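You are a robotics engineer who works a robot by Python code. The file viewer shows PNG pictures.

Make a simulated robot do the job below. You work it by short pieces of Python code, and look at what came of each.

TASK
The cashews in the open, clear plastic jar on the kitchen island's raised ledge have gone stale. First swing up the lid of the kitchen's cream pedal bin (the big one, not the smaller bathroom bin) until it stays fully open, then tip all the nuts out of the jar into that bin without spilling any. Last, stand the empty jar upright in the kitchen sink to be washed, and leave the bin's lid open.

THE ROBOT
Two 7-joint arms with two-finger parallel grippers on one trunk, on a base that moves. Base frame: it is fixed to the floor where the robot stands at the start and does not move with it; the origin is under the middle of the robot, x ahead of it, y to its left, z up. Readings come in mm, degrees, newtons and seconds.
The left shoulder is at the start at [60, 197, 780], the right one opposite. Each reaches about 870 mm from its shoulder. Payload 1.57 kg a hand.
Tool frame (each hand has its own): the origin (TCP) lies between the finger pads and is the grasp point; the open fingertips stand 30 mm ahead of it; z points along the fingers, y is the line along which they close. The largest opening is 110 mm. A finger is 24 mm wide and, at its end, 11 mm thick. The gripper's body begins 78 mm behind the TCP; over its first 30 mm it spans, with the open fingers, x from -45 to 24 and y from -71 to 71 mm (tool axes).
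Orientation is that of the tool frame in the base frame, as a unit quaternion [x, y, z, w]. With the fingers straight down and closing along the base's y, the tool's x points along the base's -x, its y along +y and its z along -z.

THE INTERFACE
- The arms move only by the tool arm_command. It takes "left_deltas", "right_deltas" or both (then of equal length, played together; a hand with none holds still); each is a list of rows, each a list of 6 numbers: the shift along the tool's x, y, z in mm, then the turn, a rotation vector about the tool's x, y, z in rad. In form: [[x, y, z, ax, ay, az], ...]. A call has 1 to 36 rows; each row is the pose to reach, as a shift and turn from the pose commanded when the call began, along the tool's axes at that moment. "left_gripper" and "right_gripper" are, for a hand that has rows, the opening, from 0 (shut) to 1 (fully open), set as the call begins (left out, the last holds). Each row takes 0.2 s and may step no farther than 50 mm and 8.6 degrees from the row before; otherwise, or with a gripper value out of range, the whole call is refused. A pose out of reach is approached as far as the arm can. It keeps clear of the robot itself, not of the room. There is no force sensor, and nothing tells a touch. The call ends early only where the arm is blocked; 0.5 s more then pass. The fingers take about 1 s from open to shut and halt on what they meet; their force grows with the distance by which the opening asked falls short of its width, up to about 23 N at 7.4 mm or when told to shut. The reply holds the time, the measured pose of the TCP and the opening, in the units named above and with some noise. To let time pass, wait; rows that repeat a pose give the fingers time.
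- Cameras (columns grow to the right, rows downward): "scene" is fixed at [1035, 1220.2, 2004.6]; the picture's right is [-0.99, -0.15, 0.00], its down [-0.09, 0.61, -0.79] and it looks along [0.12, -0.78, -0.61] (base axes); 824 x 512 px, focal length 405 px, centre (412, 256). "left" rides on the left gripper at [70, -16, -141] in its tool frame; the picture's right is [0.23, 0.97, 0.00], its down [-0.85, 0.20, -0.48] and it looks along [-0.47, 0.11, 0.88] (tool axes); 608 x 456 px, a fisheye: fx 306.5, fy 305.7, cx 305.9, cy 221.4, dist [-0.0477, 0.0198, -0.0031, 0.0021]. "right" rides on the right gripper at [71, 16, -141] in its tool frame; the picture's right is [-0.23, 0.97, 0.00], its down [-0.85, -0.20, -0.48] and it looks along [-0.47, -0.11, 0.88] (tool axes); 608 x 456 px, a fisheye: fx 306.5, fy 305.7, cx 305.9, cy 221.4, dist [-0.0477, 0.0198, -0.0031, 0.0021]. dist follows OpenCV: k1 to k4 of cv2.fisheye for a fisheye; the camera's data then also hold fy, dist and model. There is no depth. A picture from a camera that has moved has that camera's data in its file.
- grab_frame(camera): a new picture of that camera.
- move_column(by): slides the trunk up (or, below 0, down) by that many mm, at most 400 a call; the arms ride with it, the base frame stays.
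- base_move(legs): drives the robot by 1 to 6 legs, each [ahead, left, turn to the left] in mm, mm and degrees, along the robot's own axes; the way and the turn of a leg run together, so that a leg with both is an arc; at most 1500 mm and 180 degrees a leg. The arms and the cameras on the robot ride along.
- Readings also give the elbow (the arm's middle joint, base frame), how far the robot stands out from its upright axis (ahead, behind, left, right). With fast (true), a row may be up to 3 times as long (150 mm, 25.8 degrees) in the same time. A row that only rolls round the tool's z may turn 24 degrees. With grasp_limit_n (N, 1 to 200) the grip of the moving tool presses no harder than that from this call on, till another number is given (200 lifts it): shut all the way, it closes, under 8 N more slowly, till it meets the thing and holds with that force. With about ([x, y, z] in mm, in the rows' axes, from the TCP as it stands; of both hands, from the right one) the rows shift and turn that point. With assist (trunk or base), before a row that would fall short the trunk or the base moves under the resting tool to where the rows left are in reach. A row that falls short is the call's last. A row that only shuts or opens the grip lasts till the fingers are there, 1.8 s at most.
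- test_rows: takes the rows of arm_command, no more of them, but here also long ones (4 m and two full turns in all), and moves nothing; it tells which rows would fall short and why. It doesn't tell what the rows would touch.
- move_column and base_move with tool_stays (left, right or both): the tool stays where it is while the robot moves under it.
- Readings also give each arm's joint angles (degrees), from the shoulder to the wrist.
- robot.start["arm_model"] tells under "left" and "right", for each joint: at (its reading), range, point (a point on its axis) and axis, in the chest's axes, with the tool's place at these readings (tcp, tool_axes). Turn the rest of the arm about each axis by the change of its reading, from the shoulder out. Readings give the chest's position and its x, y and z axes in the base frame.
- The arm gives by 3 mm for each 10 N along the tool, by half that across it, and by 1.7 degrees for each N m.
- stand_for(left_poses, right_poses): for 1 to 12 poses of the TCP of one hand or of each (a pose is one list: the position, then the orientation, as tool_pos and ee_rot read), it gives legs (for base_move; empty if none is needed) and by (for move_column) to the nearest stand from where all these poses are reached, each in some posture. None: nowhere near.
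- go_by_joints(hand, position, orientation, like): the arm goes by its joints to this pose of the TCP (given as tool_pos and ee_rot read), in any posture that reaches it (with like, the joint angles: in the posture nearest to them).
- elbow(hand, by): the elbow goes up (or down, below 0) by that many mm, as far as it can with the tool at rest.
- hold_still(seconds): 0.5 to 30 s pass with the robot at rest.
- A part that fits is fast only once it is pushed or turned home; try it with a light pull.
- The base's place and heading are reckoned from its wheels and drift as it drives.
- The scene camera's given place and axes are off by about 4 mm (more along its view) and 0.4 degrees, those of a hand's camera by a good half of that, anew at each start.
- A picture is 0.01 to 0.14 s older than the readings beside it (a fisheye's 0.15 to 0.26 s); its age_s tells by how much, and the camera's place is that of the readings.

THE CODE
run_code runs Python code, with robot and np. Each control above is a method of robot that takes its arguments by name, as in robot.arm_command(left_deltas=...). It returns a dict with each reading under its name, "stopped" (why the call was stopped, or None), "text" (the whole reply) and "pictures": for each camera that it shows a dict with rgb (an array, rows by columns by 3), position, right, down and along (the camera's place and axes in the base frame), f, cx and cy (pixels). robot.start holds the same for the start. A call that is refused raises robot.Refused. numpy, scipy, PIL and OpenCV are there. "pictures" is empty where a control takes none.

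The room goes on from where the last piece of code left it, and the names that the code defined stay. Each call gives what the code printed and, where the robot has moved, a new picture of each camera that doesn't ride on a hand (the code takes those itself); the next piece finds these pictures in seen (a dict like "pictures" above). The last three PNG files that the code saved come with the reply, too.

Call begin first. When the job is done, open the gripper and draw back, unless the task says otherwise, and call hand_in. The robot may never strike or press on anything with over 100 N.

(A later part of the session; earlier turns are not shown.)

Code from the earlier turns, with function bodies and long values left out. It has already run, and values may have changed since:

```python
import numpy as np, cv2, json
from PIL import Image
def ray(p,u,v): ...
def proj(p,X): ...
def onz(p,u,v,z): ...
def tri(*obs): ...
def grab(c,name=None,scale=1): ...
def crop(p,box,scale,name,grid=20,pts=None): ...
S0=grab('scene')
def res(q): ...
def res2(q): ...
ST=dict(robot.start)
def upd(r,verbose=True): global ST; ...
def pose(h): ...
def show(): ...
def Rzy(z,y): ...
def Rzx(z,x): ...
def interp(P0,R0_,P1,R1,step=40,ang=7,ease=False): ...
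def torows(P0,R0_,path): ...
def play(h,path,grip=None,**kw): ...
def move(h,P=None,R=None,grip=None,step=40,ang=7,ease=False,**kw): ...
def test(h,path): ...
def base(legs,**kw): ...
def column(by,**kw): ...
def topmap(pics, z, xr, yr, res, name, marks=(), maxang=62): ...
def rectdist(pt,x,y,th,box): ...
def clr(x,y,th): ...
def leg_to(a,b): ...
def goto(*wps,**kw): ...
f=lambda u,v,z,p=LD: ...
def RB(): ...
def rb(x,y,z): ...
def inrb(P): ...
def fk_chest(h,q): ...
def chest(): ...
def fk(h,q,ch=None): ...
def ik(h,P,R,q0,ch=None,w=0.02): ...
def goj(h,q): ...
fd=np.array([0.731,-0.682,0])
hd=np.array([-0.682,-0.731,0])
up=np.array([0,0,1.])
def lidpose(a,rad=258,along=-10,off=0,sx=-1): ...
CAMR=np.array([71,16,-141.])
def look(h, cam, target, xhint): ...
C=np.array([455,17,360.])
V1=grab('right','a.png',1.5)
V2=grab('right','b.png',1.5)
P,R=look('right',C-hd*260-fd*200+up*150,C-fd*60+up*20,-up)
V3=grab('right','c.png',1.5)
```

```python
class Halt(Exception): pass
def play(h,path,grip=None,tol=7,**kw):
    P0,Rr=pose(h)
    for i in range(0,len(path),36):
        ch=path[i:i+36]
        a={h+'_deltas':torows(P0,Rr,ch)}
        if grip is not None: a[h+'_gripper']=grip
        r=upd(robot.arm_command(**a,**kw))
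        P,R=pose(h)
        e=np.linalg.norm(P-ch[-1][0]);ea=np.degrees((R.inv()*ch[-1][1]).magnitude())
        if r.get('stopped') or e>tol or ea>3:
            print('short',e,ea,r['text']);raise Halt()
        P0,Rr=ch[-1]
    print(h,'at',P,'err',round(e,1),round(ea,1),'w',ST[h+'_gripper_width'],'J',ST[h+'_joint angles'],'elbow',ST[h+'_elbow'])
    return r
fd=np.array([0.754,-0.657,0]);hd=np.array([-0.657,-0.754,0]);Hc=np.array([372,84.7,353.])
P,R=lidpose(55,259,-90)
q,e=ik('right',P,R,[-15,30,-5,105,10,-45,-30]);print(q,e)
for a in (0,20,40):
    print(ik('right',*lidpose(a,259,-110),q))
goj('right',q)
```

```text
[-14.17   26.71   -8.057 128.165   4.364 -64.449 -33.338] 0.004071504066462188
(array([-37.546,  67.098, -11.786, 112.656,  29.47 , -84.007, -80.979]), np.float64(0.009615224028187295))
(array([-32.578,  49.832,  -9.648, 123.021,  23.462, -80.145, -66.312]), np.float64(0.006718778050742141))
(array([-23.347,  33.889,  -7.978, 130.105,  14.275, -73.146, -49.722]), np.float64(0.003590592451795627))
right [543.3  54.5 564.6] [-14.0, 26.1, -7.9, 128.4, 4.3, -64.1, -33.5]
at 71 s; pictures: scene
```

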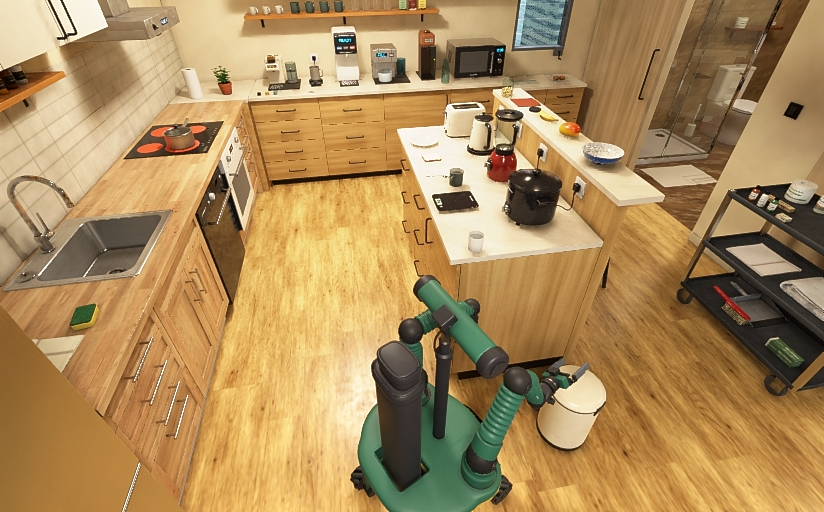

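```python
path=[lidpose(a,259+(55-a)/55*12,-80,off=4) for a in np.linspace(55,0,11)[1:]]
r=test('right',path)
print({k:v for k,v in r.items() if k not in('text','pictures')})
```

```text
every row is in reach
{'stopped': None, 'every row is in reach': ''}
at 71 s; pictures: scene
```

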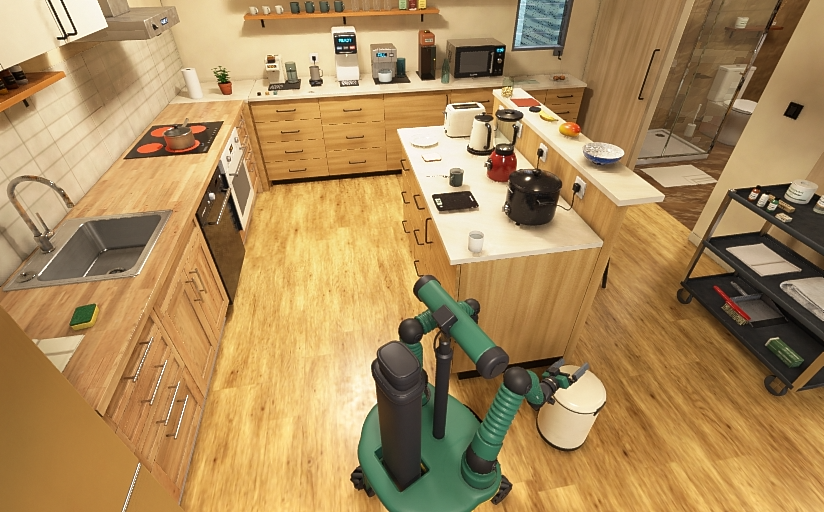

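```python
play('right',path,grip=0.33)
upd(robot.hold_still(seconds=0.5))
V4=grab('right','a.png',1.5)
tabpts=np.array([[590,-63,358],[547.5,-111,358],[576,-42.5,358],[527,-100,358]])
crop(V4,(200,40,460,260),4,'b.png',pts=tabpts)
```

```text
right at [631.1 -32.2 357.6] err 2.4 0.2 w 36.0 J [-27.0, 65.4, -1.0, 107.5, 23.7, -83.1, -91.9] elbow [819.6, 218.7, 663.6]
at 74 s; pictures: scene, a.png, b.png
```

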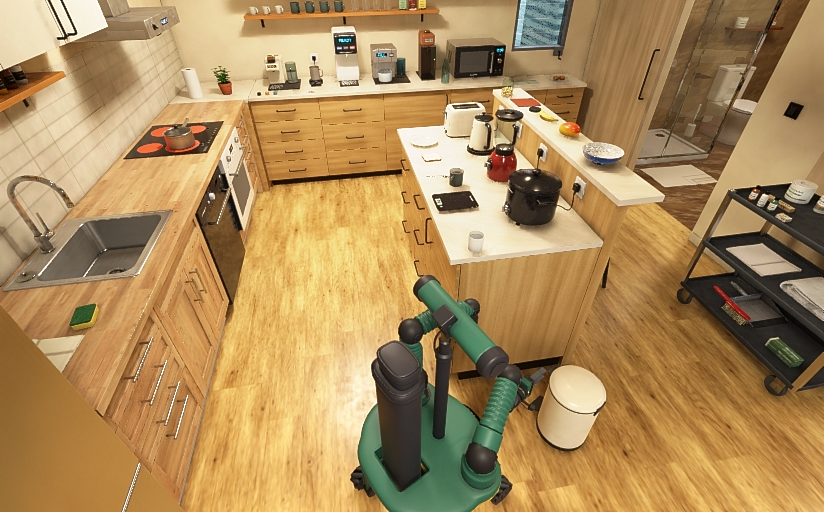

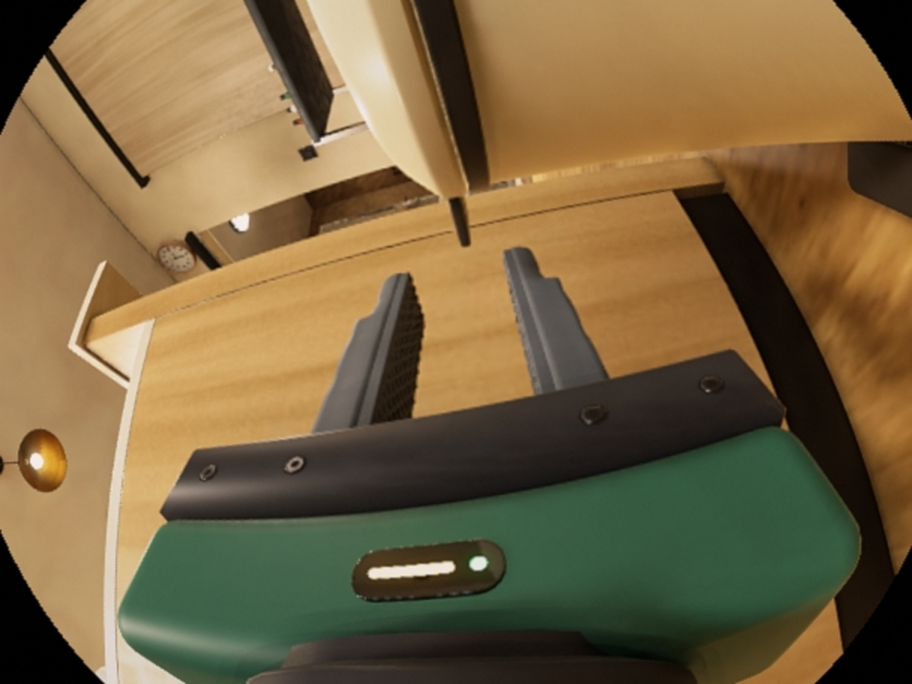

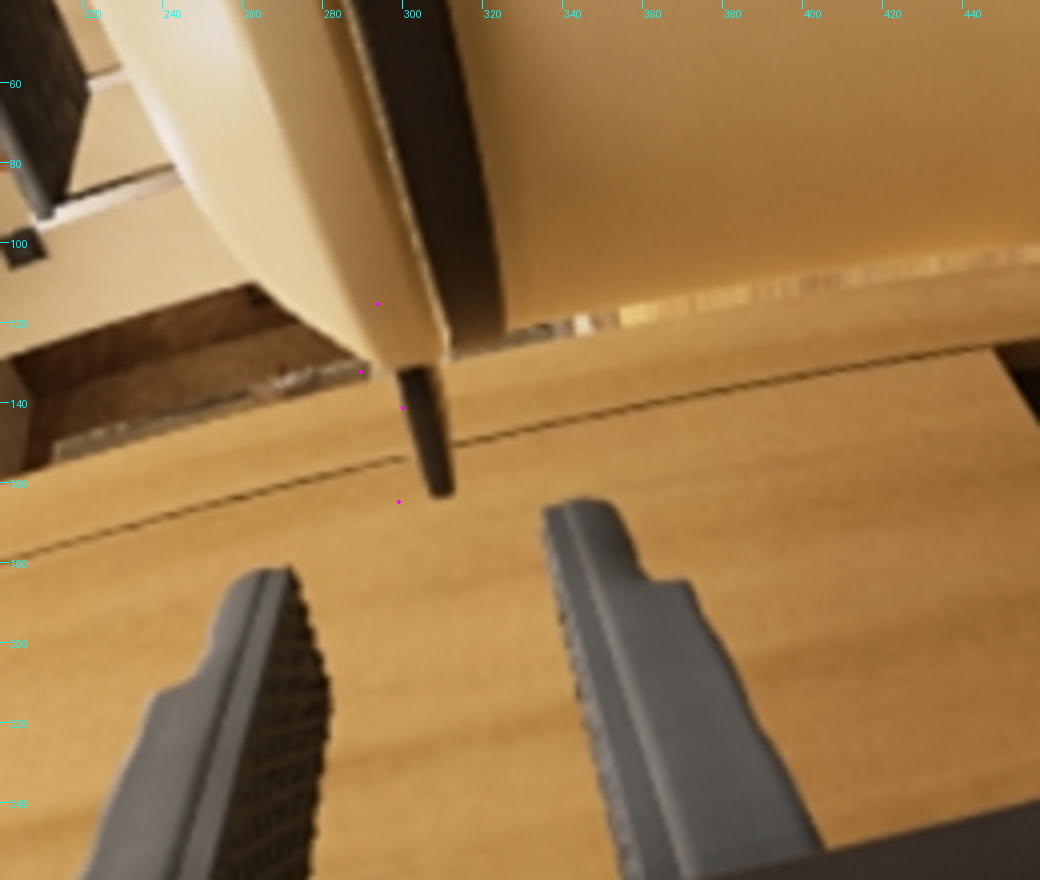

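```python
P,R=pose('right')
print(proj(V4,P+R.apply([[12,-18,30],[12,18,30]])))
def inlid(X): d=np.array(X)-Hc; return np.array([d@fd,d@hd,d[2]])
def onplane(p,u,v,P0,n):
    o,d=ray(p,u,v);return o+d*((np.array(P0)-o)@n)/(d@n)
print('tab tip',inlid(onplane(V4,310,163,Hc-hd*32,hd)),'rim',inlid(onplane(V4,305,131,Hc-hd*40,hd)))
print('finger tips',inlid(onplane(V4,272,181,P+R.apply([0,0,30]),hd)),inlid(onplane(V4,336,166,P+R.apply([0,0,30]),hd)),inlid(P))
move('right',*lidpose(0,261,-70,off=0),step=10)
move('right',*lidpose(0,260,-32,off=0),step=10)
V5=grab('right','a.png',1.5)
```

```text
[[270.422 180.17 ]
 [329.324 167.13 ]]
tab tip [261.638 -32.005  -2.212] rim [238.287 -40.007  -4.38 ]
finger tips [261.118 -51.782  21.391] [260.642 -51.782 -17.807] [272.428 -81.785   4.3  ]
right at [613.6 -34.4 352.7] err 1.3 0.2 w 36.0 J [-25.8, 66.9, -2.4, 104.9, 22.0, -81.9, -91.2] elbow [810.8, 219.6, 652.9]
right at [588.5 -62.6 354. ] err 1.3 0.3 w 36.0 J [-24.7, 68.8, -3.4, 96.8, 21.1, -75.8, -92.4] elbow [802.9, 219.3, 645.7]
at 77 s; pictures: scene, a.png
```

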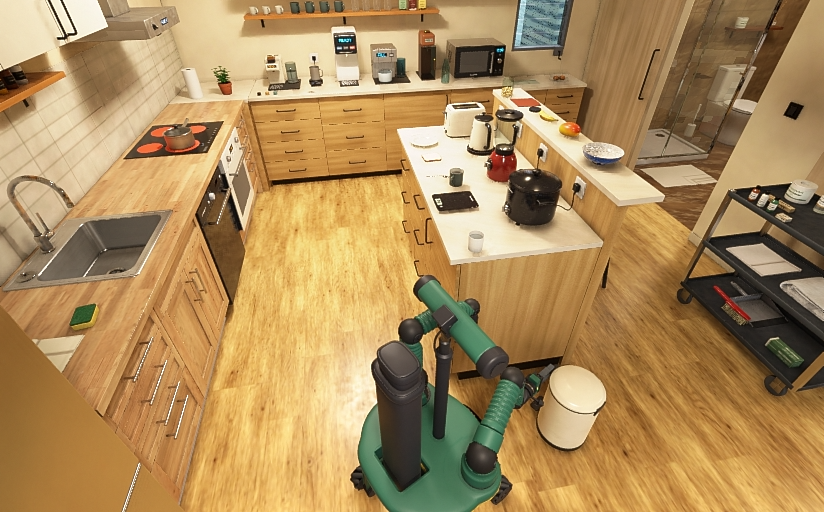

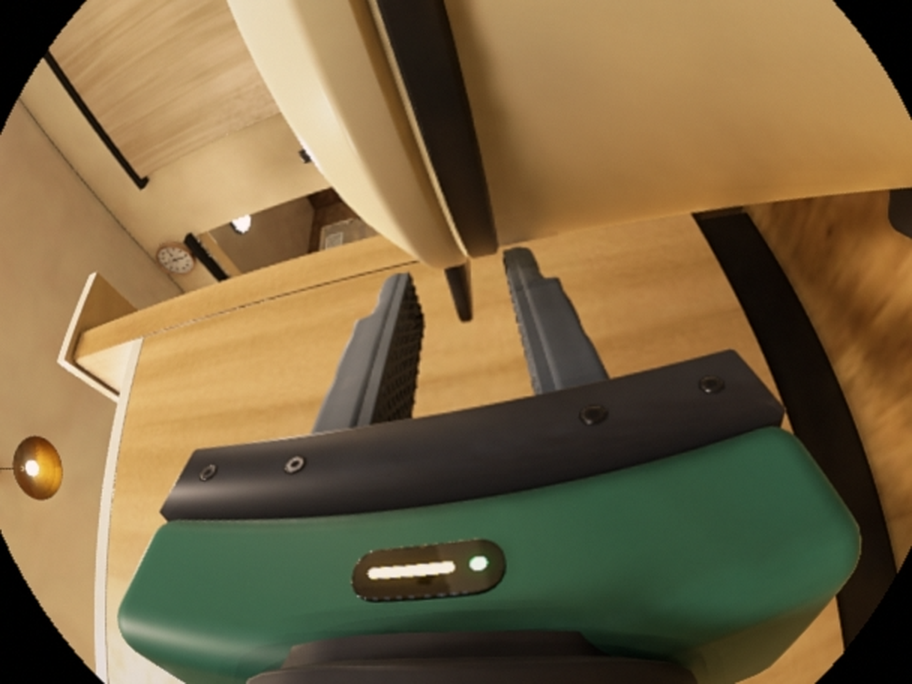

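```python
Hc=np.array([372,84.7,351.])
play('right',[lidpose(a,260-min(a,12)/12*2,-32,off=2) for a in np.linspace(0,35,15)[1:]])
V6=grab('right','a.png',1.5)
```

```text
right at [550.6 -30.3 500.2] err 1.4 0.5 w 36.3 J [-10.5, 43.1, 5.1, 112.3, 11.8, -66.3, -62.9] elbow [776.9, 304.4, 767.3]
at 80 s; pictures: scene, a.png
```

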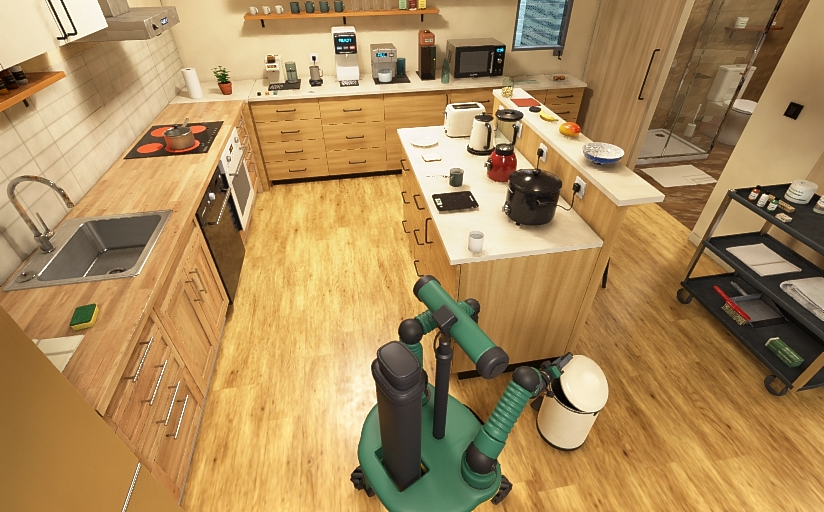

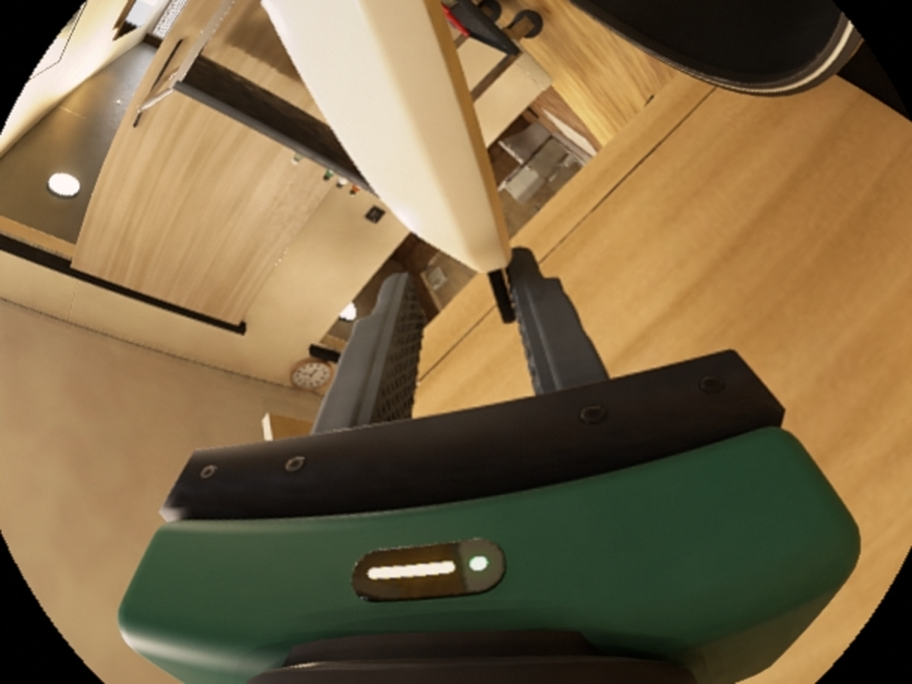

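```python
play('right',[lidpose(a,258,-32,off=2) for a in np.linspace(35,62,10)[1:]])
V7=grab('right','a.png',1.2)
play('right',[lidpose(a,258,-32,off=2) for a in np.linspace(62,85,10)[1:]])
V8=grab('right','b.png',1.2)
```

```text
right at [481.3  32.6 579.9] err 2.8 0.3 w 36.3 J [5.9, 30.3, 8.9, 115.7, -1.6, -55.7, -31.5] elbow [766.5, 381.0, 817.3]
right at [411.   93.8 607.6] err 3.0 0.5 w 35.9 J [21.7, 28.0, 12.2, 112.0, -18.2, -49.3, 1.1] elbow [748.0, 424.7, 823.8]
at 85 s; pictures: scene, a.png, b.png
```

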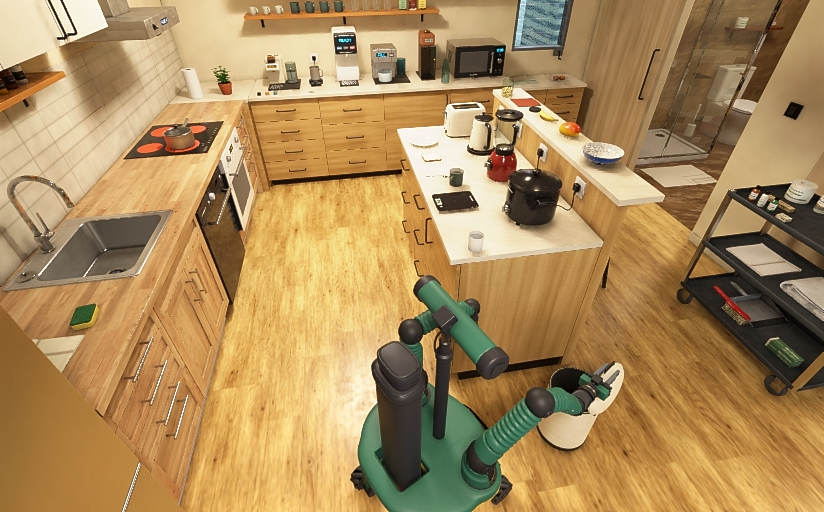

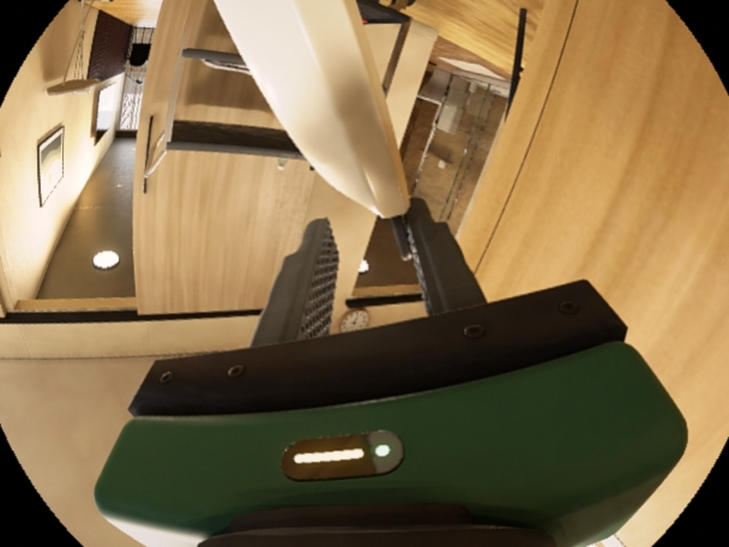

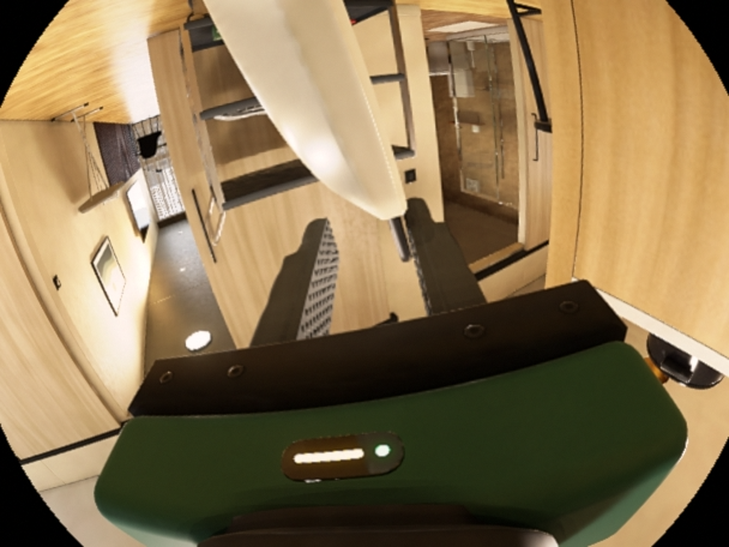

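```python
def strip(items,name):
    ims=[]
    for p,box,s in items:
        im=Image.fromarray(p['rgb']).crop(box);ims.append(im.resize((int(im.width*s),int(im.height*s)),Image.BICUBIC))
    W=sum(i.width for i in ims);H=max(i.height for i in ims);o=Image.new('RGB',(W,H));x=0
    for i in ims:o.paste(i,(x,0));x+=i.width
    o.save(name)
hs=[V8];ss=[grab('scene')]
for a0,a1 in ((85,89),(89,93)):
    play('right',[lidpose(a,258,-32,off=2) for a in np.linspace(a0,a1,4)[1:]])
    upd(robot.hold_still(seconds=0.6))
    hs.append(grab('right'));ss.append(grab('scene'))
strip([(p,(160,0,420,280),1.6) for p in hs],'a.png')
strip([(p,(520,340,650,460),3.5) for p in ss],'b.png')
```

```text
right at [395.2 109.7 610. ] err 2.7 0.4 w 35.9 J [25.2, 29.0, 12.7, 110.8, -22.8, -49.9, 7.7] elbow [740.0, 436.9, 822.1]
right at [381.7 117.9 608.7] err 1.2 0.3 w 35.9 J [27.5, 30.2, 13.3, 109.0, -25.1, -49.3, 13.0] elbow [732.0, 437.2, 817.2]
at 88 s; pictures: scene, a.png, b.png
```

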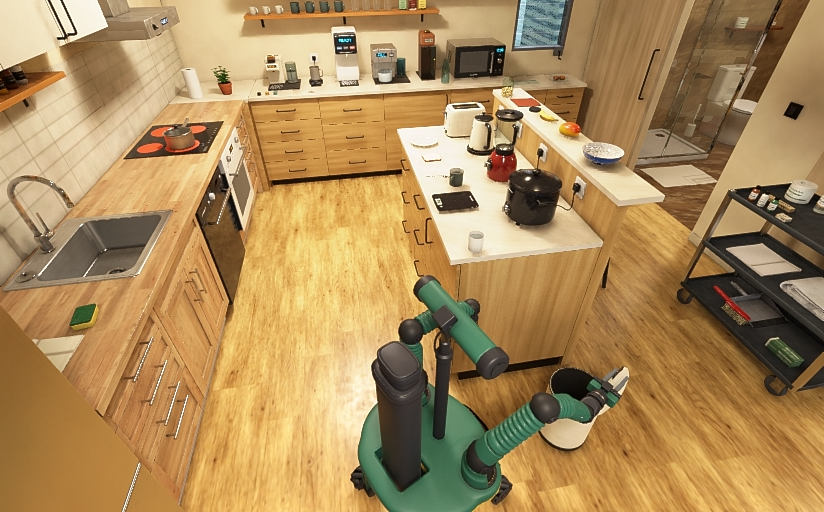

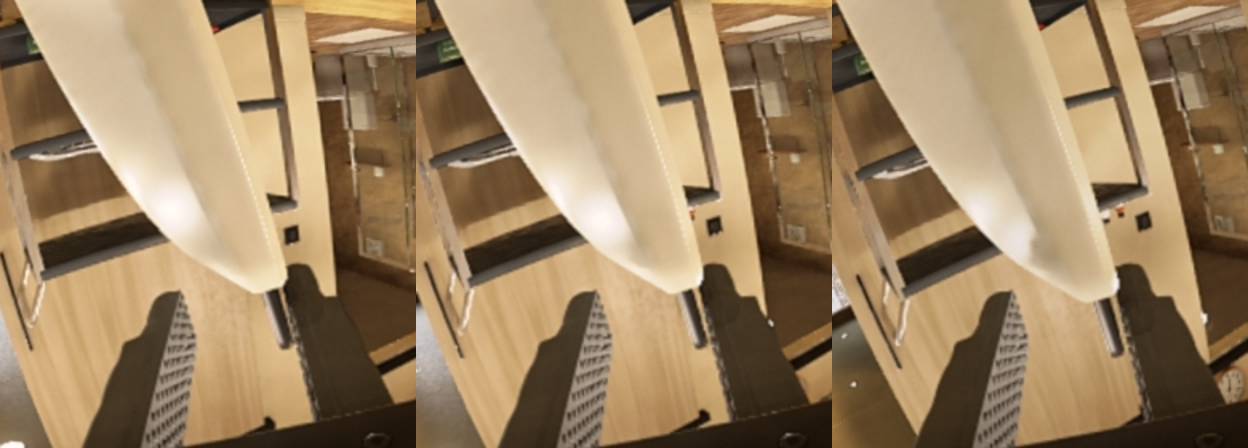

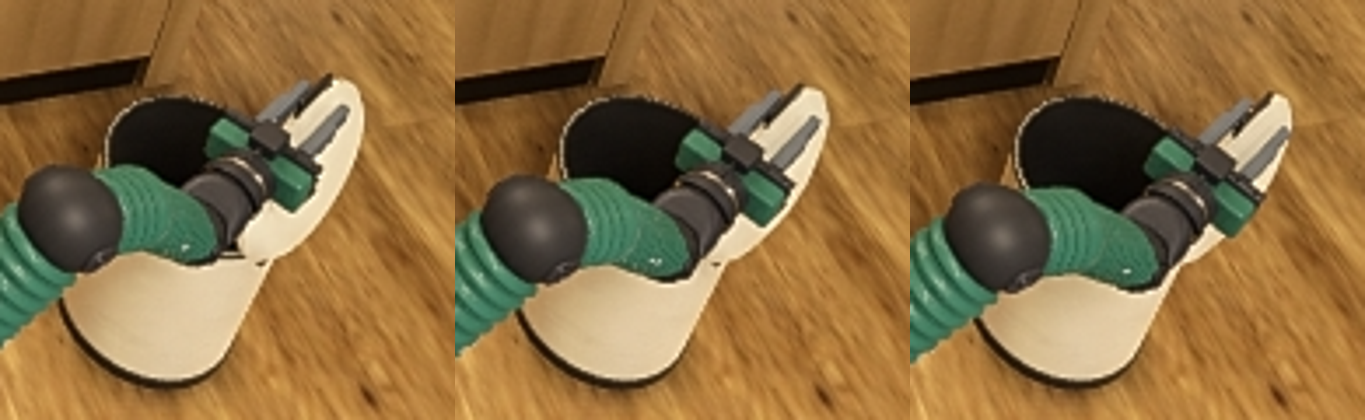

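```python
hs=[hs[-1]];ss=[ss[-1]]
for a0,a1 in ((93,96.5),(96.5,100)):
    play('right',[lidpose(a,260,-32,off=2) for a in np.linspace(a0,a1,4)[1:]])
    upd(robot.hold_still(seconds=0.8))
    hs.append(grab('right'));ss.append(grab('scene'))
strip([(p,(160,0,420,280),1.6) for p in hs],'a.png')
strip([(p,(520,340,650,460),3.5) for p in ss],'b.png')
```

```text
right at [370.4 130.6 610.5] err 2.1 0.3 w 35.9 J [30.2, 30.5, 13.9, 107.6, -28.5, -48.1, 19.1] elbow [727.3, 445.2, 815.0]
right at [358.  136.1 605.9] err 3.8 0.5 w 37.3 J [33.6, 32.8, 16.2, 105.8, -31.0, -48.7, 22.1] elbow [714.3, 452.0, 809.4]
at 92 s; pictures: scene, a.png, b.png
```

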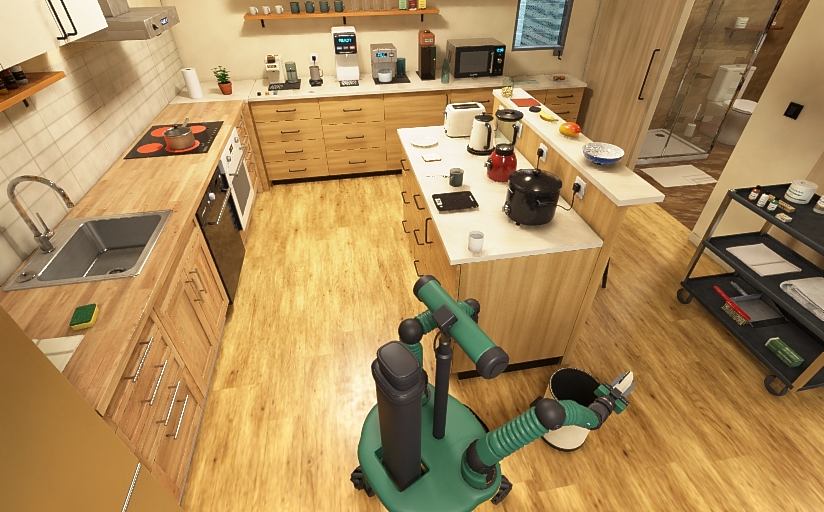

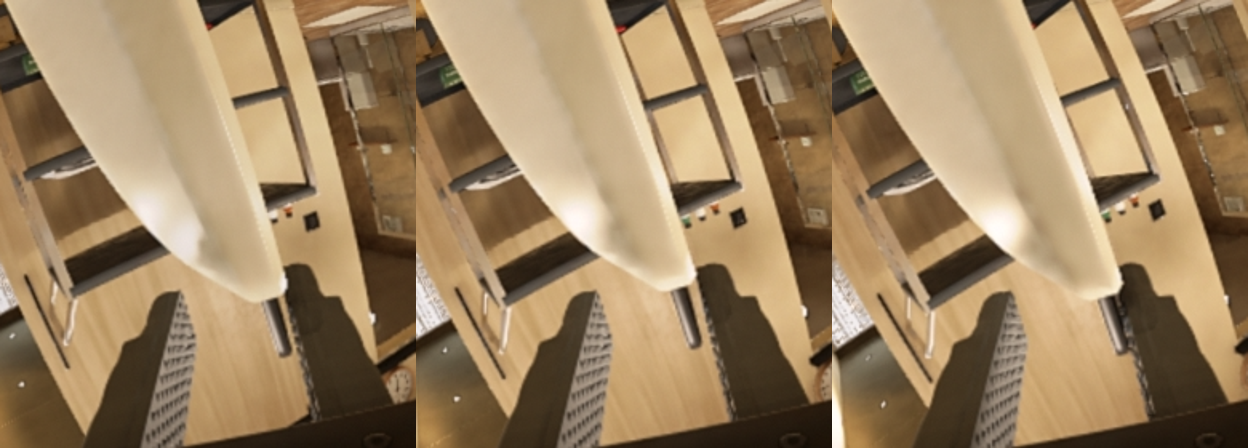

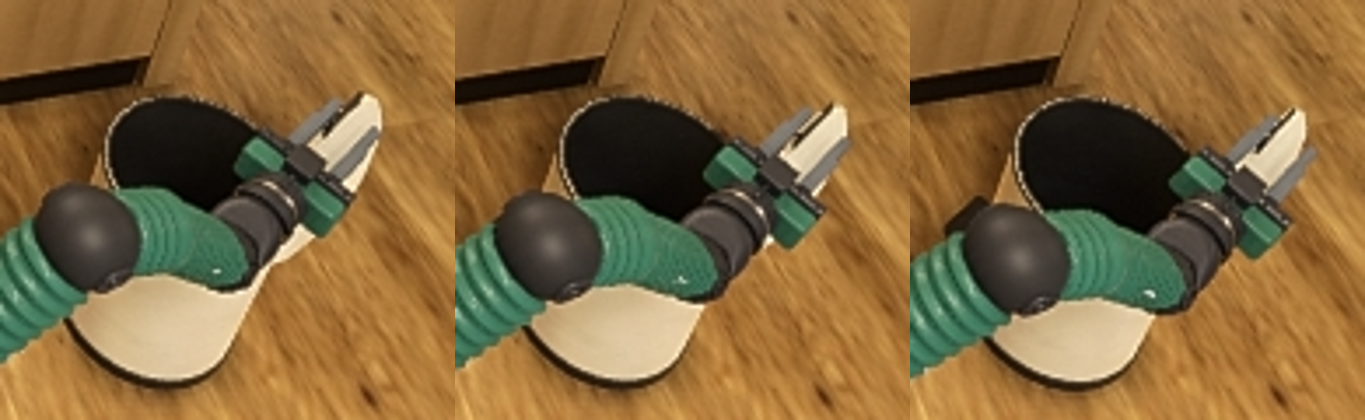

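```python
print(inlid(pose('right')[0]))
hs=[hs[-1]];ss=[ss[-1]]
play('right',[lidpose(a,260,-32,off=2) for a in np.linspace(99,95,4)[1:]])
upd(robot.hold_still(seconds=1.0))
hs.append(grab('right'));ss.append(grab('scene'))
upd(robot.hold_still(seconds=2.0))
hs.append(grab('right'));ss.append(grab('scene'))
print(inlid(pose('right')[0]))
strip([(p,(160,0,420,280),1.6) for p in hs],'a.png')
strip([(p,(520,340,650,460),3.5) for p in ss],'b.png')
```

```text
[-44.749 -29.587 254.9  ]
right at [372.1 129.4 609. ] err 5.0 0.5 w 36.3 J [30.7, 30.5, 15.2, 108.3, -27.2, -48.4, 15.6] elbow [727.7, 446.9, 813.8]
[-29.076 -33.826 258.1  ]
at 96 s; pictures: scene, a.png, b.png
```

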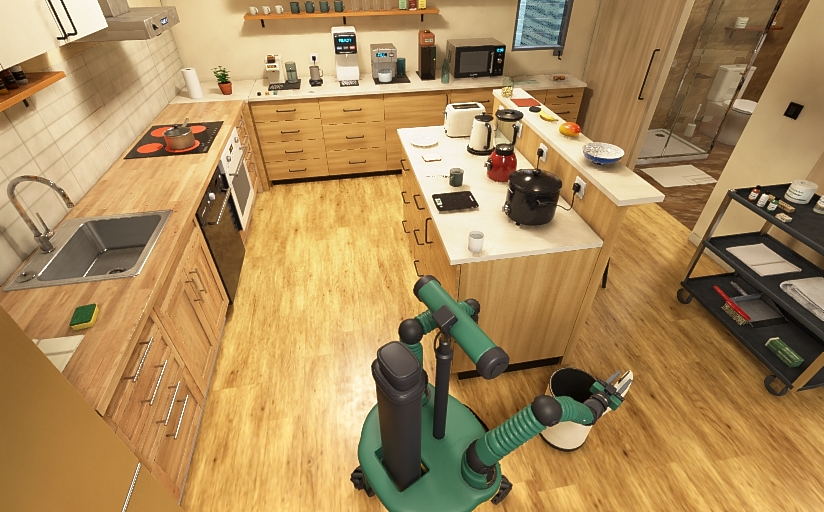

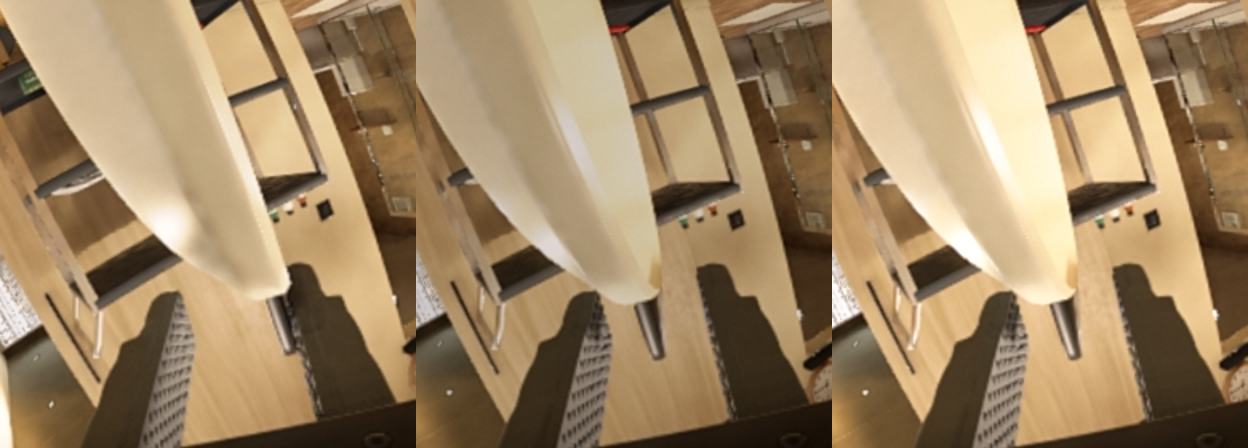

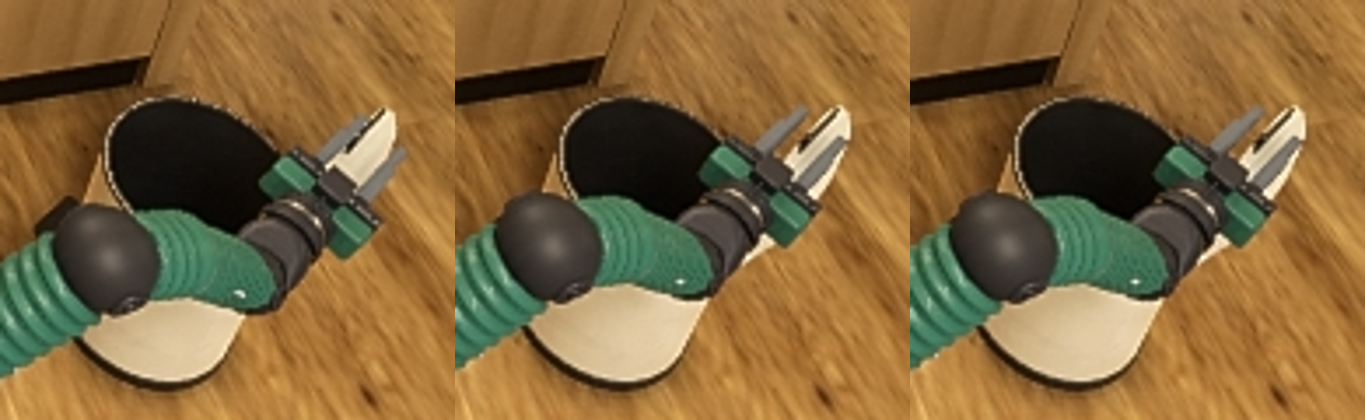

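```python
P,R=pose('right')
move('right',P+up*4,grip=0.6,step=2)
P,R=pose('right')
move('right',P+up*50-hd*50,step=15)
move('right',P+up*70-hd*100+fd*80,step=25)
upd(robot.hold_still(seconds=1.0))
S2=grab('scene')
strip([(p,(525,355,645,460),5.5) for p in (S0,S2)],'a.png')
g=lambda p:cv2.cvtColor(p['rgb'],cv2.COLOR_RGB2GRAY).astype(np.float32)
for nm,(x0,y0,x1,y1) in dict(foot=(540,432,585,456),ref=(450,355,520,385)).items():
    w=np.eye(2,3,dtype=np.float32)
    cc,w=cv2.findTransformECC(g(S0)[y0:y1,x0:x1],g(S2)[y0:y1,x0:x1],w,cv2.MOTION_TRANSLATION,(3,100,1e-6),None,1)
    print(nm,cc,w[:,2])
```

```text
right at [373.2 128.1 612.2] err 1.7 0.2 w 66.3 J [30.8, 30.1, 15.3, 108.1, -27.4, -47.7, 16.1] elbow [730.1, 446.4, 817.2]
right at [404.8 165.  662.7] err 1.6 0.2 w 66.3 J [35.0, 17.4, 15.7, 116.6, -32.2, -46.0, 23.6] elbow [784.7, 472.2, 852.5]
right at [498.8 153.3 682.9] err 2.5 0.1 w 66.3 J [29.6, 2.7, 18.6, 131.3, -19.5, -45.2, 18.1] elbow [863.4, 482.6, 873.9]
foot 0.975057387521733 [-0.139  0.337]
ref 0.7021739629537128 [-0.067 -0.049]
at 100 s; pictures: scene, a.png
```

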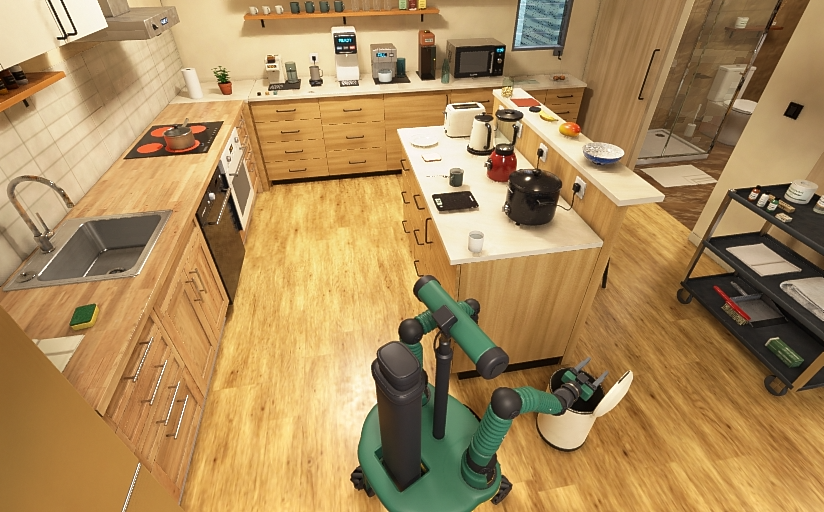

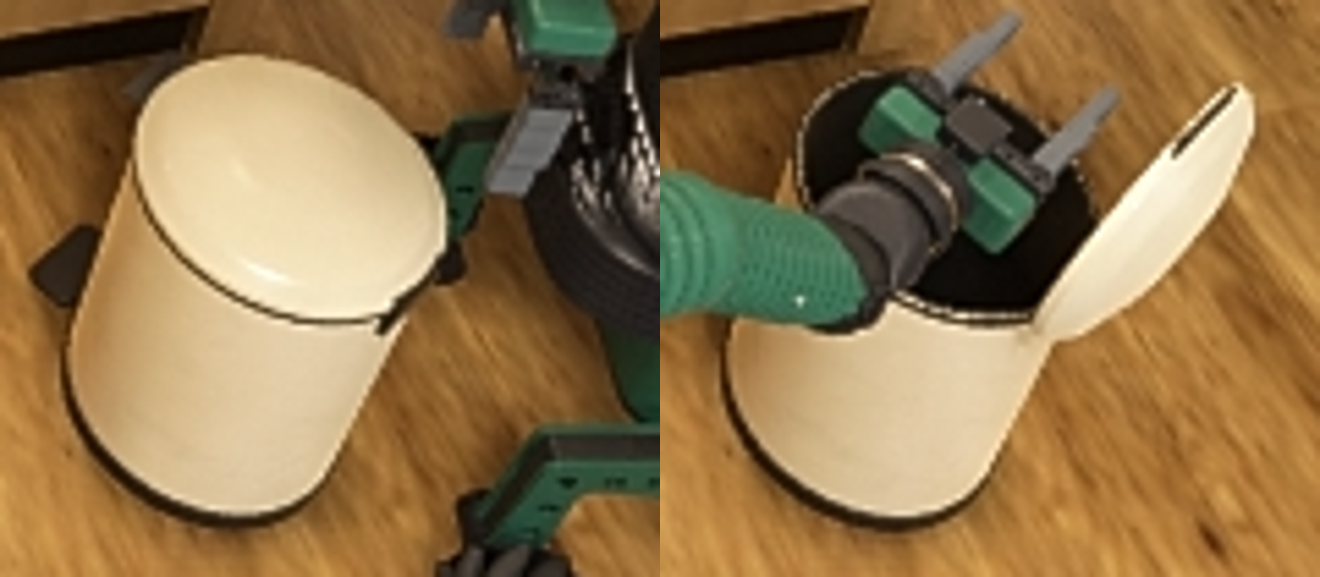

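```python
move('right',*lidpose(96,300,-90,off=0),step=25)
move('right',*lidpose(96,262,-70,off=0),grip=0.42,step=15)
move('right',*lidpose(96,260,-34,off=0),step=10)
upd(robot.hold_still(seconds=0.6))
hs=[grab('right')];ss=[grab('scene')]
def tabpos(p,u,v): 
    X=inlid(onplane(p,u,v,Hc-hd*32,hd));return X,np.degrees(np.arctan2(X[2],X[0]))
play('right',[lidpose(a,260,-34,off=0) for a in np.linspace(96,103.5,9)[1:]])
upd(robot.hold_still(seconds=0.8))
hs.append(grab('right'));ss.append(grab('scene'));print(ST['right_gripper_width'])
play('right',[lidpose(a,260,-34,off=0) for a in np.linspace(103.5,98,9)[1:]])
upd(robot.hold_still(seconds=1.0))
hs.append(grab('right'));ss.append(grab('scene'))
strip([(p,(200,80,400,260),2) for p in hs],'a.png')
strip([(p,(520,340,650,460),3.5) for p in ss],'b.png')
```

```text
right at [405.7 173.5 649.3] err 1.8 0.4 w 66.3 J [34.9, 18.8, 14.2, 118.3, -33.1, -49.9, 23.9] elbow [778.0, 471.1, 848.4]
right at [399.3 153.3 611.5] err 2.9 0.3 w 46.2 J [31.9, 25.5, 14.0, 116.7, -27.9, -52.9, 17.3] elbow [747.1, 456.9, 830.6]
right at [373.9 126.9 611.1] err 2.0 0.5 w 46.2 J [29.9, 30.2, 14.3, 108.4, -27.5, -48.4, 17.7] elbow [730.8, 444.3, 816.2]
right at [351.1 148.4 603.5] err 3.1 0.7 w 47.3 J [34.9, 33.3, 15.3, 105.3, -34.3, -49.5, 28.1] elbow [711.2, 456.5, 805.5]
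47.3
right at [364.7 139.  606.6] err 5.7 0.3 w 45.9 J [31.6, 31.0, 14.2, 107.7, -29.6, -48.9, 20.7] elbow [723.3, 448.2, 813.8]
at 111 s; pictures: scene, a.png, b.png
```

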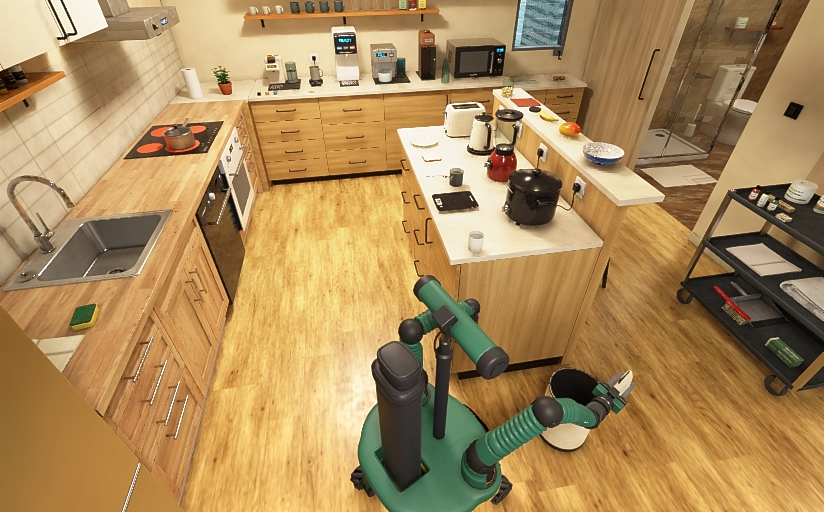

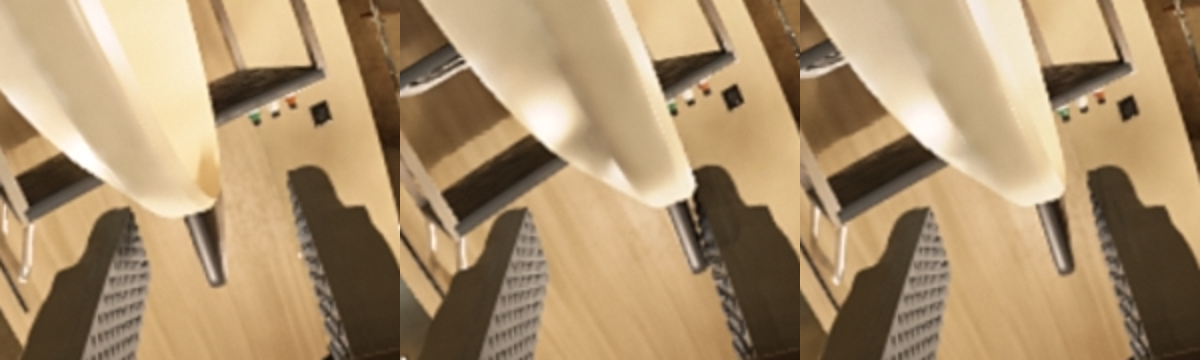

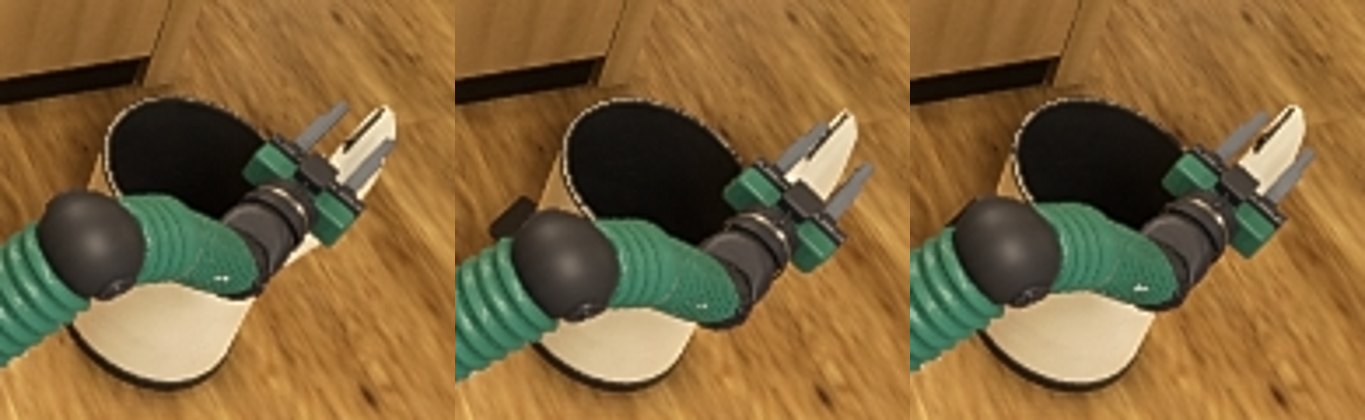

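```python
P,R=pose('right')
move('right',P+up*5,grip=0.7,step=2)
move('right',P+up*50-hd*50,step=15)
move('right',P+up*80-hd*90+fd*100,step=25)
column(200)
P,R,_=fk('right',[0,12,0,85,0,75,0]);print(P,R.apply([0,0,1]))
goj('right',[0,12,0,85,0,75,0])
upd(robot.hold_still(seconds=0.5))
V9=grab('right','a.png',1.5)
```

```text
right at [364.3 137.6 611.7] err 1.5 0.0 w 77.1 J [31.6, 30.5, 14.3, 107.4, -29.9, -48.1, 21.2] elbow [728.4, 450.0, 818.9]
right at [397.9 176.  659. ] err 2.4 0.3 w 77.1 J [35.8, 18.1, 14.4, 116.6, -34.6, -47.5, 28.1] elbow [779.7, 473.9, 848.2]
right at [498. 140. 684.] err 3.2 0.2 w 77.1 J [27.7, 3.8, 18.6, 129.6, -17.0, -44.1, 19.2] elbow [858.3, 475.5, 874.6]
chest [1088.6, 408.9, 763.7] [-261.0, 729.0]
[596.829 184.749 818.151] [-0.097 -0.1   -0.99 ]
right [596.5 185.1 818.5] [2.8, 11.6, 3.6, 85.4, -1.0, 75.0, 0.9]
at 121 s; pictures: scene, a.png
```

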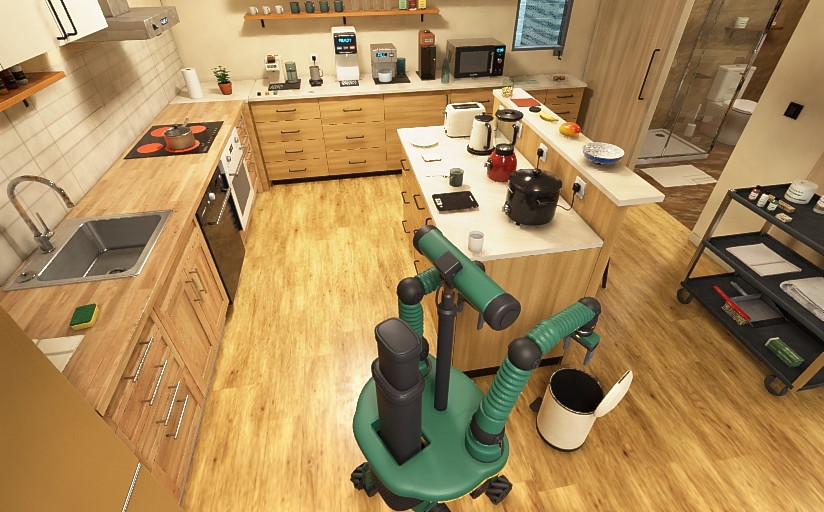

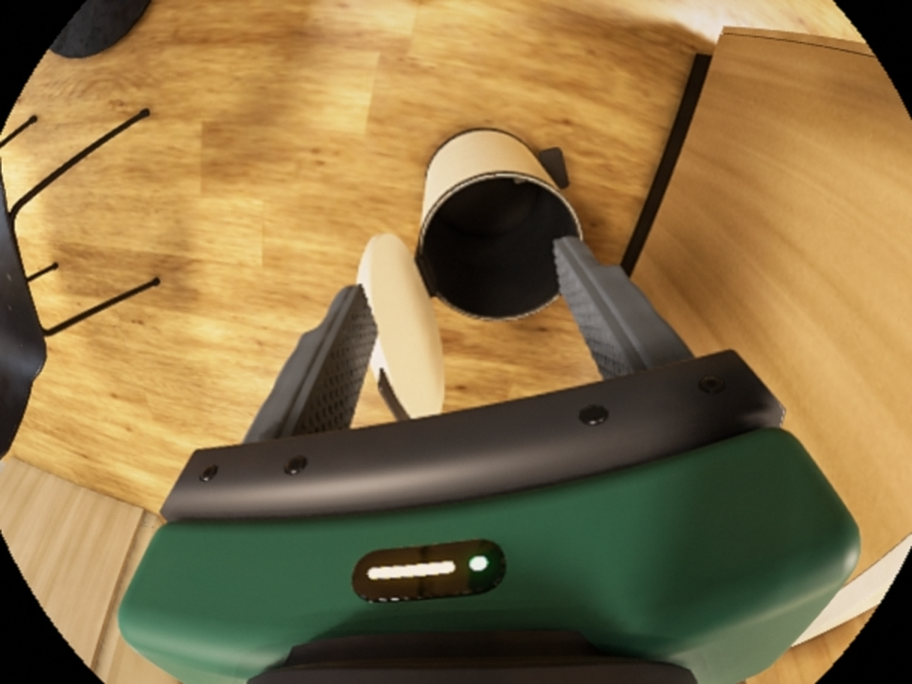

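```python
R=Rzx(-up,-hd);cam=np.array([485,5,830.]);P=cam-R.apply(CAMR);print(P)
move('right',P,R,grip=1.0,step=25)
upd(robot.hold_still(seconds=0.5))
V10=grab('right','a.png',1.5)
crop(V10,(240,0,440,170),5,'b.png')
```

```text
[426.294 -38.018 689.   ]
short 137.95740929638313 3.8055390481795066 t: 123.2
left_tool_pos: [990.6, 24.9, 773.0]
left_ee_rot: [0.921, 0.39, 0.0, 0.0]
left_gripper_width: 110.0
left_joint angles: [2.0, -10.7, 1.8, 117.9, 0.3, 72.8, -0.2]
left_elbow: [1202.4, 247.6, 1075.9]
right_tool_pos: [502.5, 61.4, 746.8]
right_ee_rot: [0.914, 0.404, -0.029, 0.012]
right_gripper_width: 110.0
right_joint angles: [-1.3, 60.6, 3.5, 16.2, -3.3, 99.4, 0.6]
right_elbow: [710.3, 289.1, 889.1]
right hand out of reach, approached as far as the arm can: row 8 (row 8: the arm is stretched; short by 17.0 mm and 0.0 degrees)
right joints allow a turn about the tool's z of: [170.0, -170.0]
trunk travel left (down, up): [-261.0, 729.0]
robot x, y, heading: [1085.7, 409.3, -133.8]
stands out: [699.0, 327.0, 295.0, 304.0]
chest position: [1087.9, 409.5, 763.8]
chest axes: [[-0.6956, -0.7184, -0.002], [0.7184, -0.6957, 0.0], [-0.0013, -0.0014, 1.0]]
Traceback (most recent call last):
  File "code33", line 3, in <module>
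    move('right',P,R,grip=1.0,step=25)
    ~~~~^^^^^^^^^^^^^^^^^^^^^^^^^^^^^^
  File "code5", line 48, in move
    return play(h,interp(P0,Rr,P,R,step,ang,ease),grip,**kw)
  File "code21", line 13, in play
    print('short',e,ea,r['text']);raise Halt()
                                  ^^^^^^^^^^^^
Halt
at 123 s; pictures: scene
```

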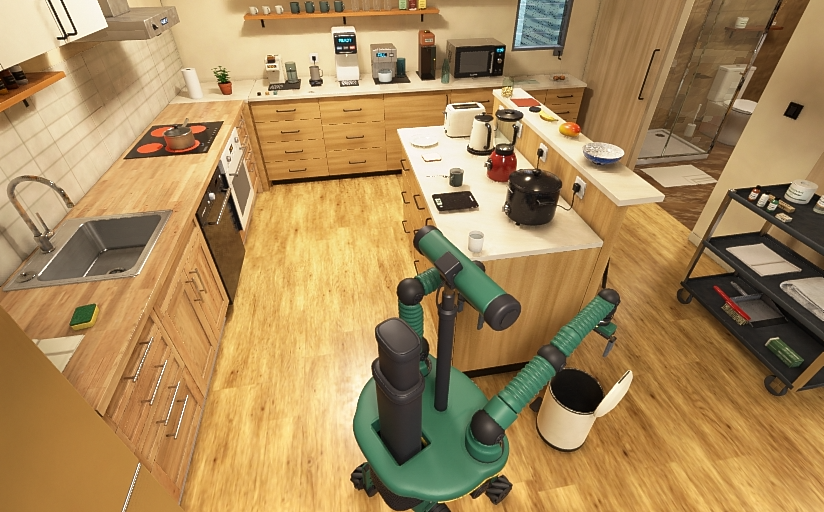

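```python
upd(robot.hold_still(seconds=0.5))
V10=grab('right','a.png',1.5)
def bright(p,g=0.5):
    q=dict(p);q['rgb']=(255*(p['rgb']/255.)**g).astype(np.uint8);return q
crop(bright(V10),(250,30,430,200),5,'b.png')
```

```text
at 124 s; pictures: scene, a.png, b.png
```

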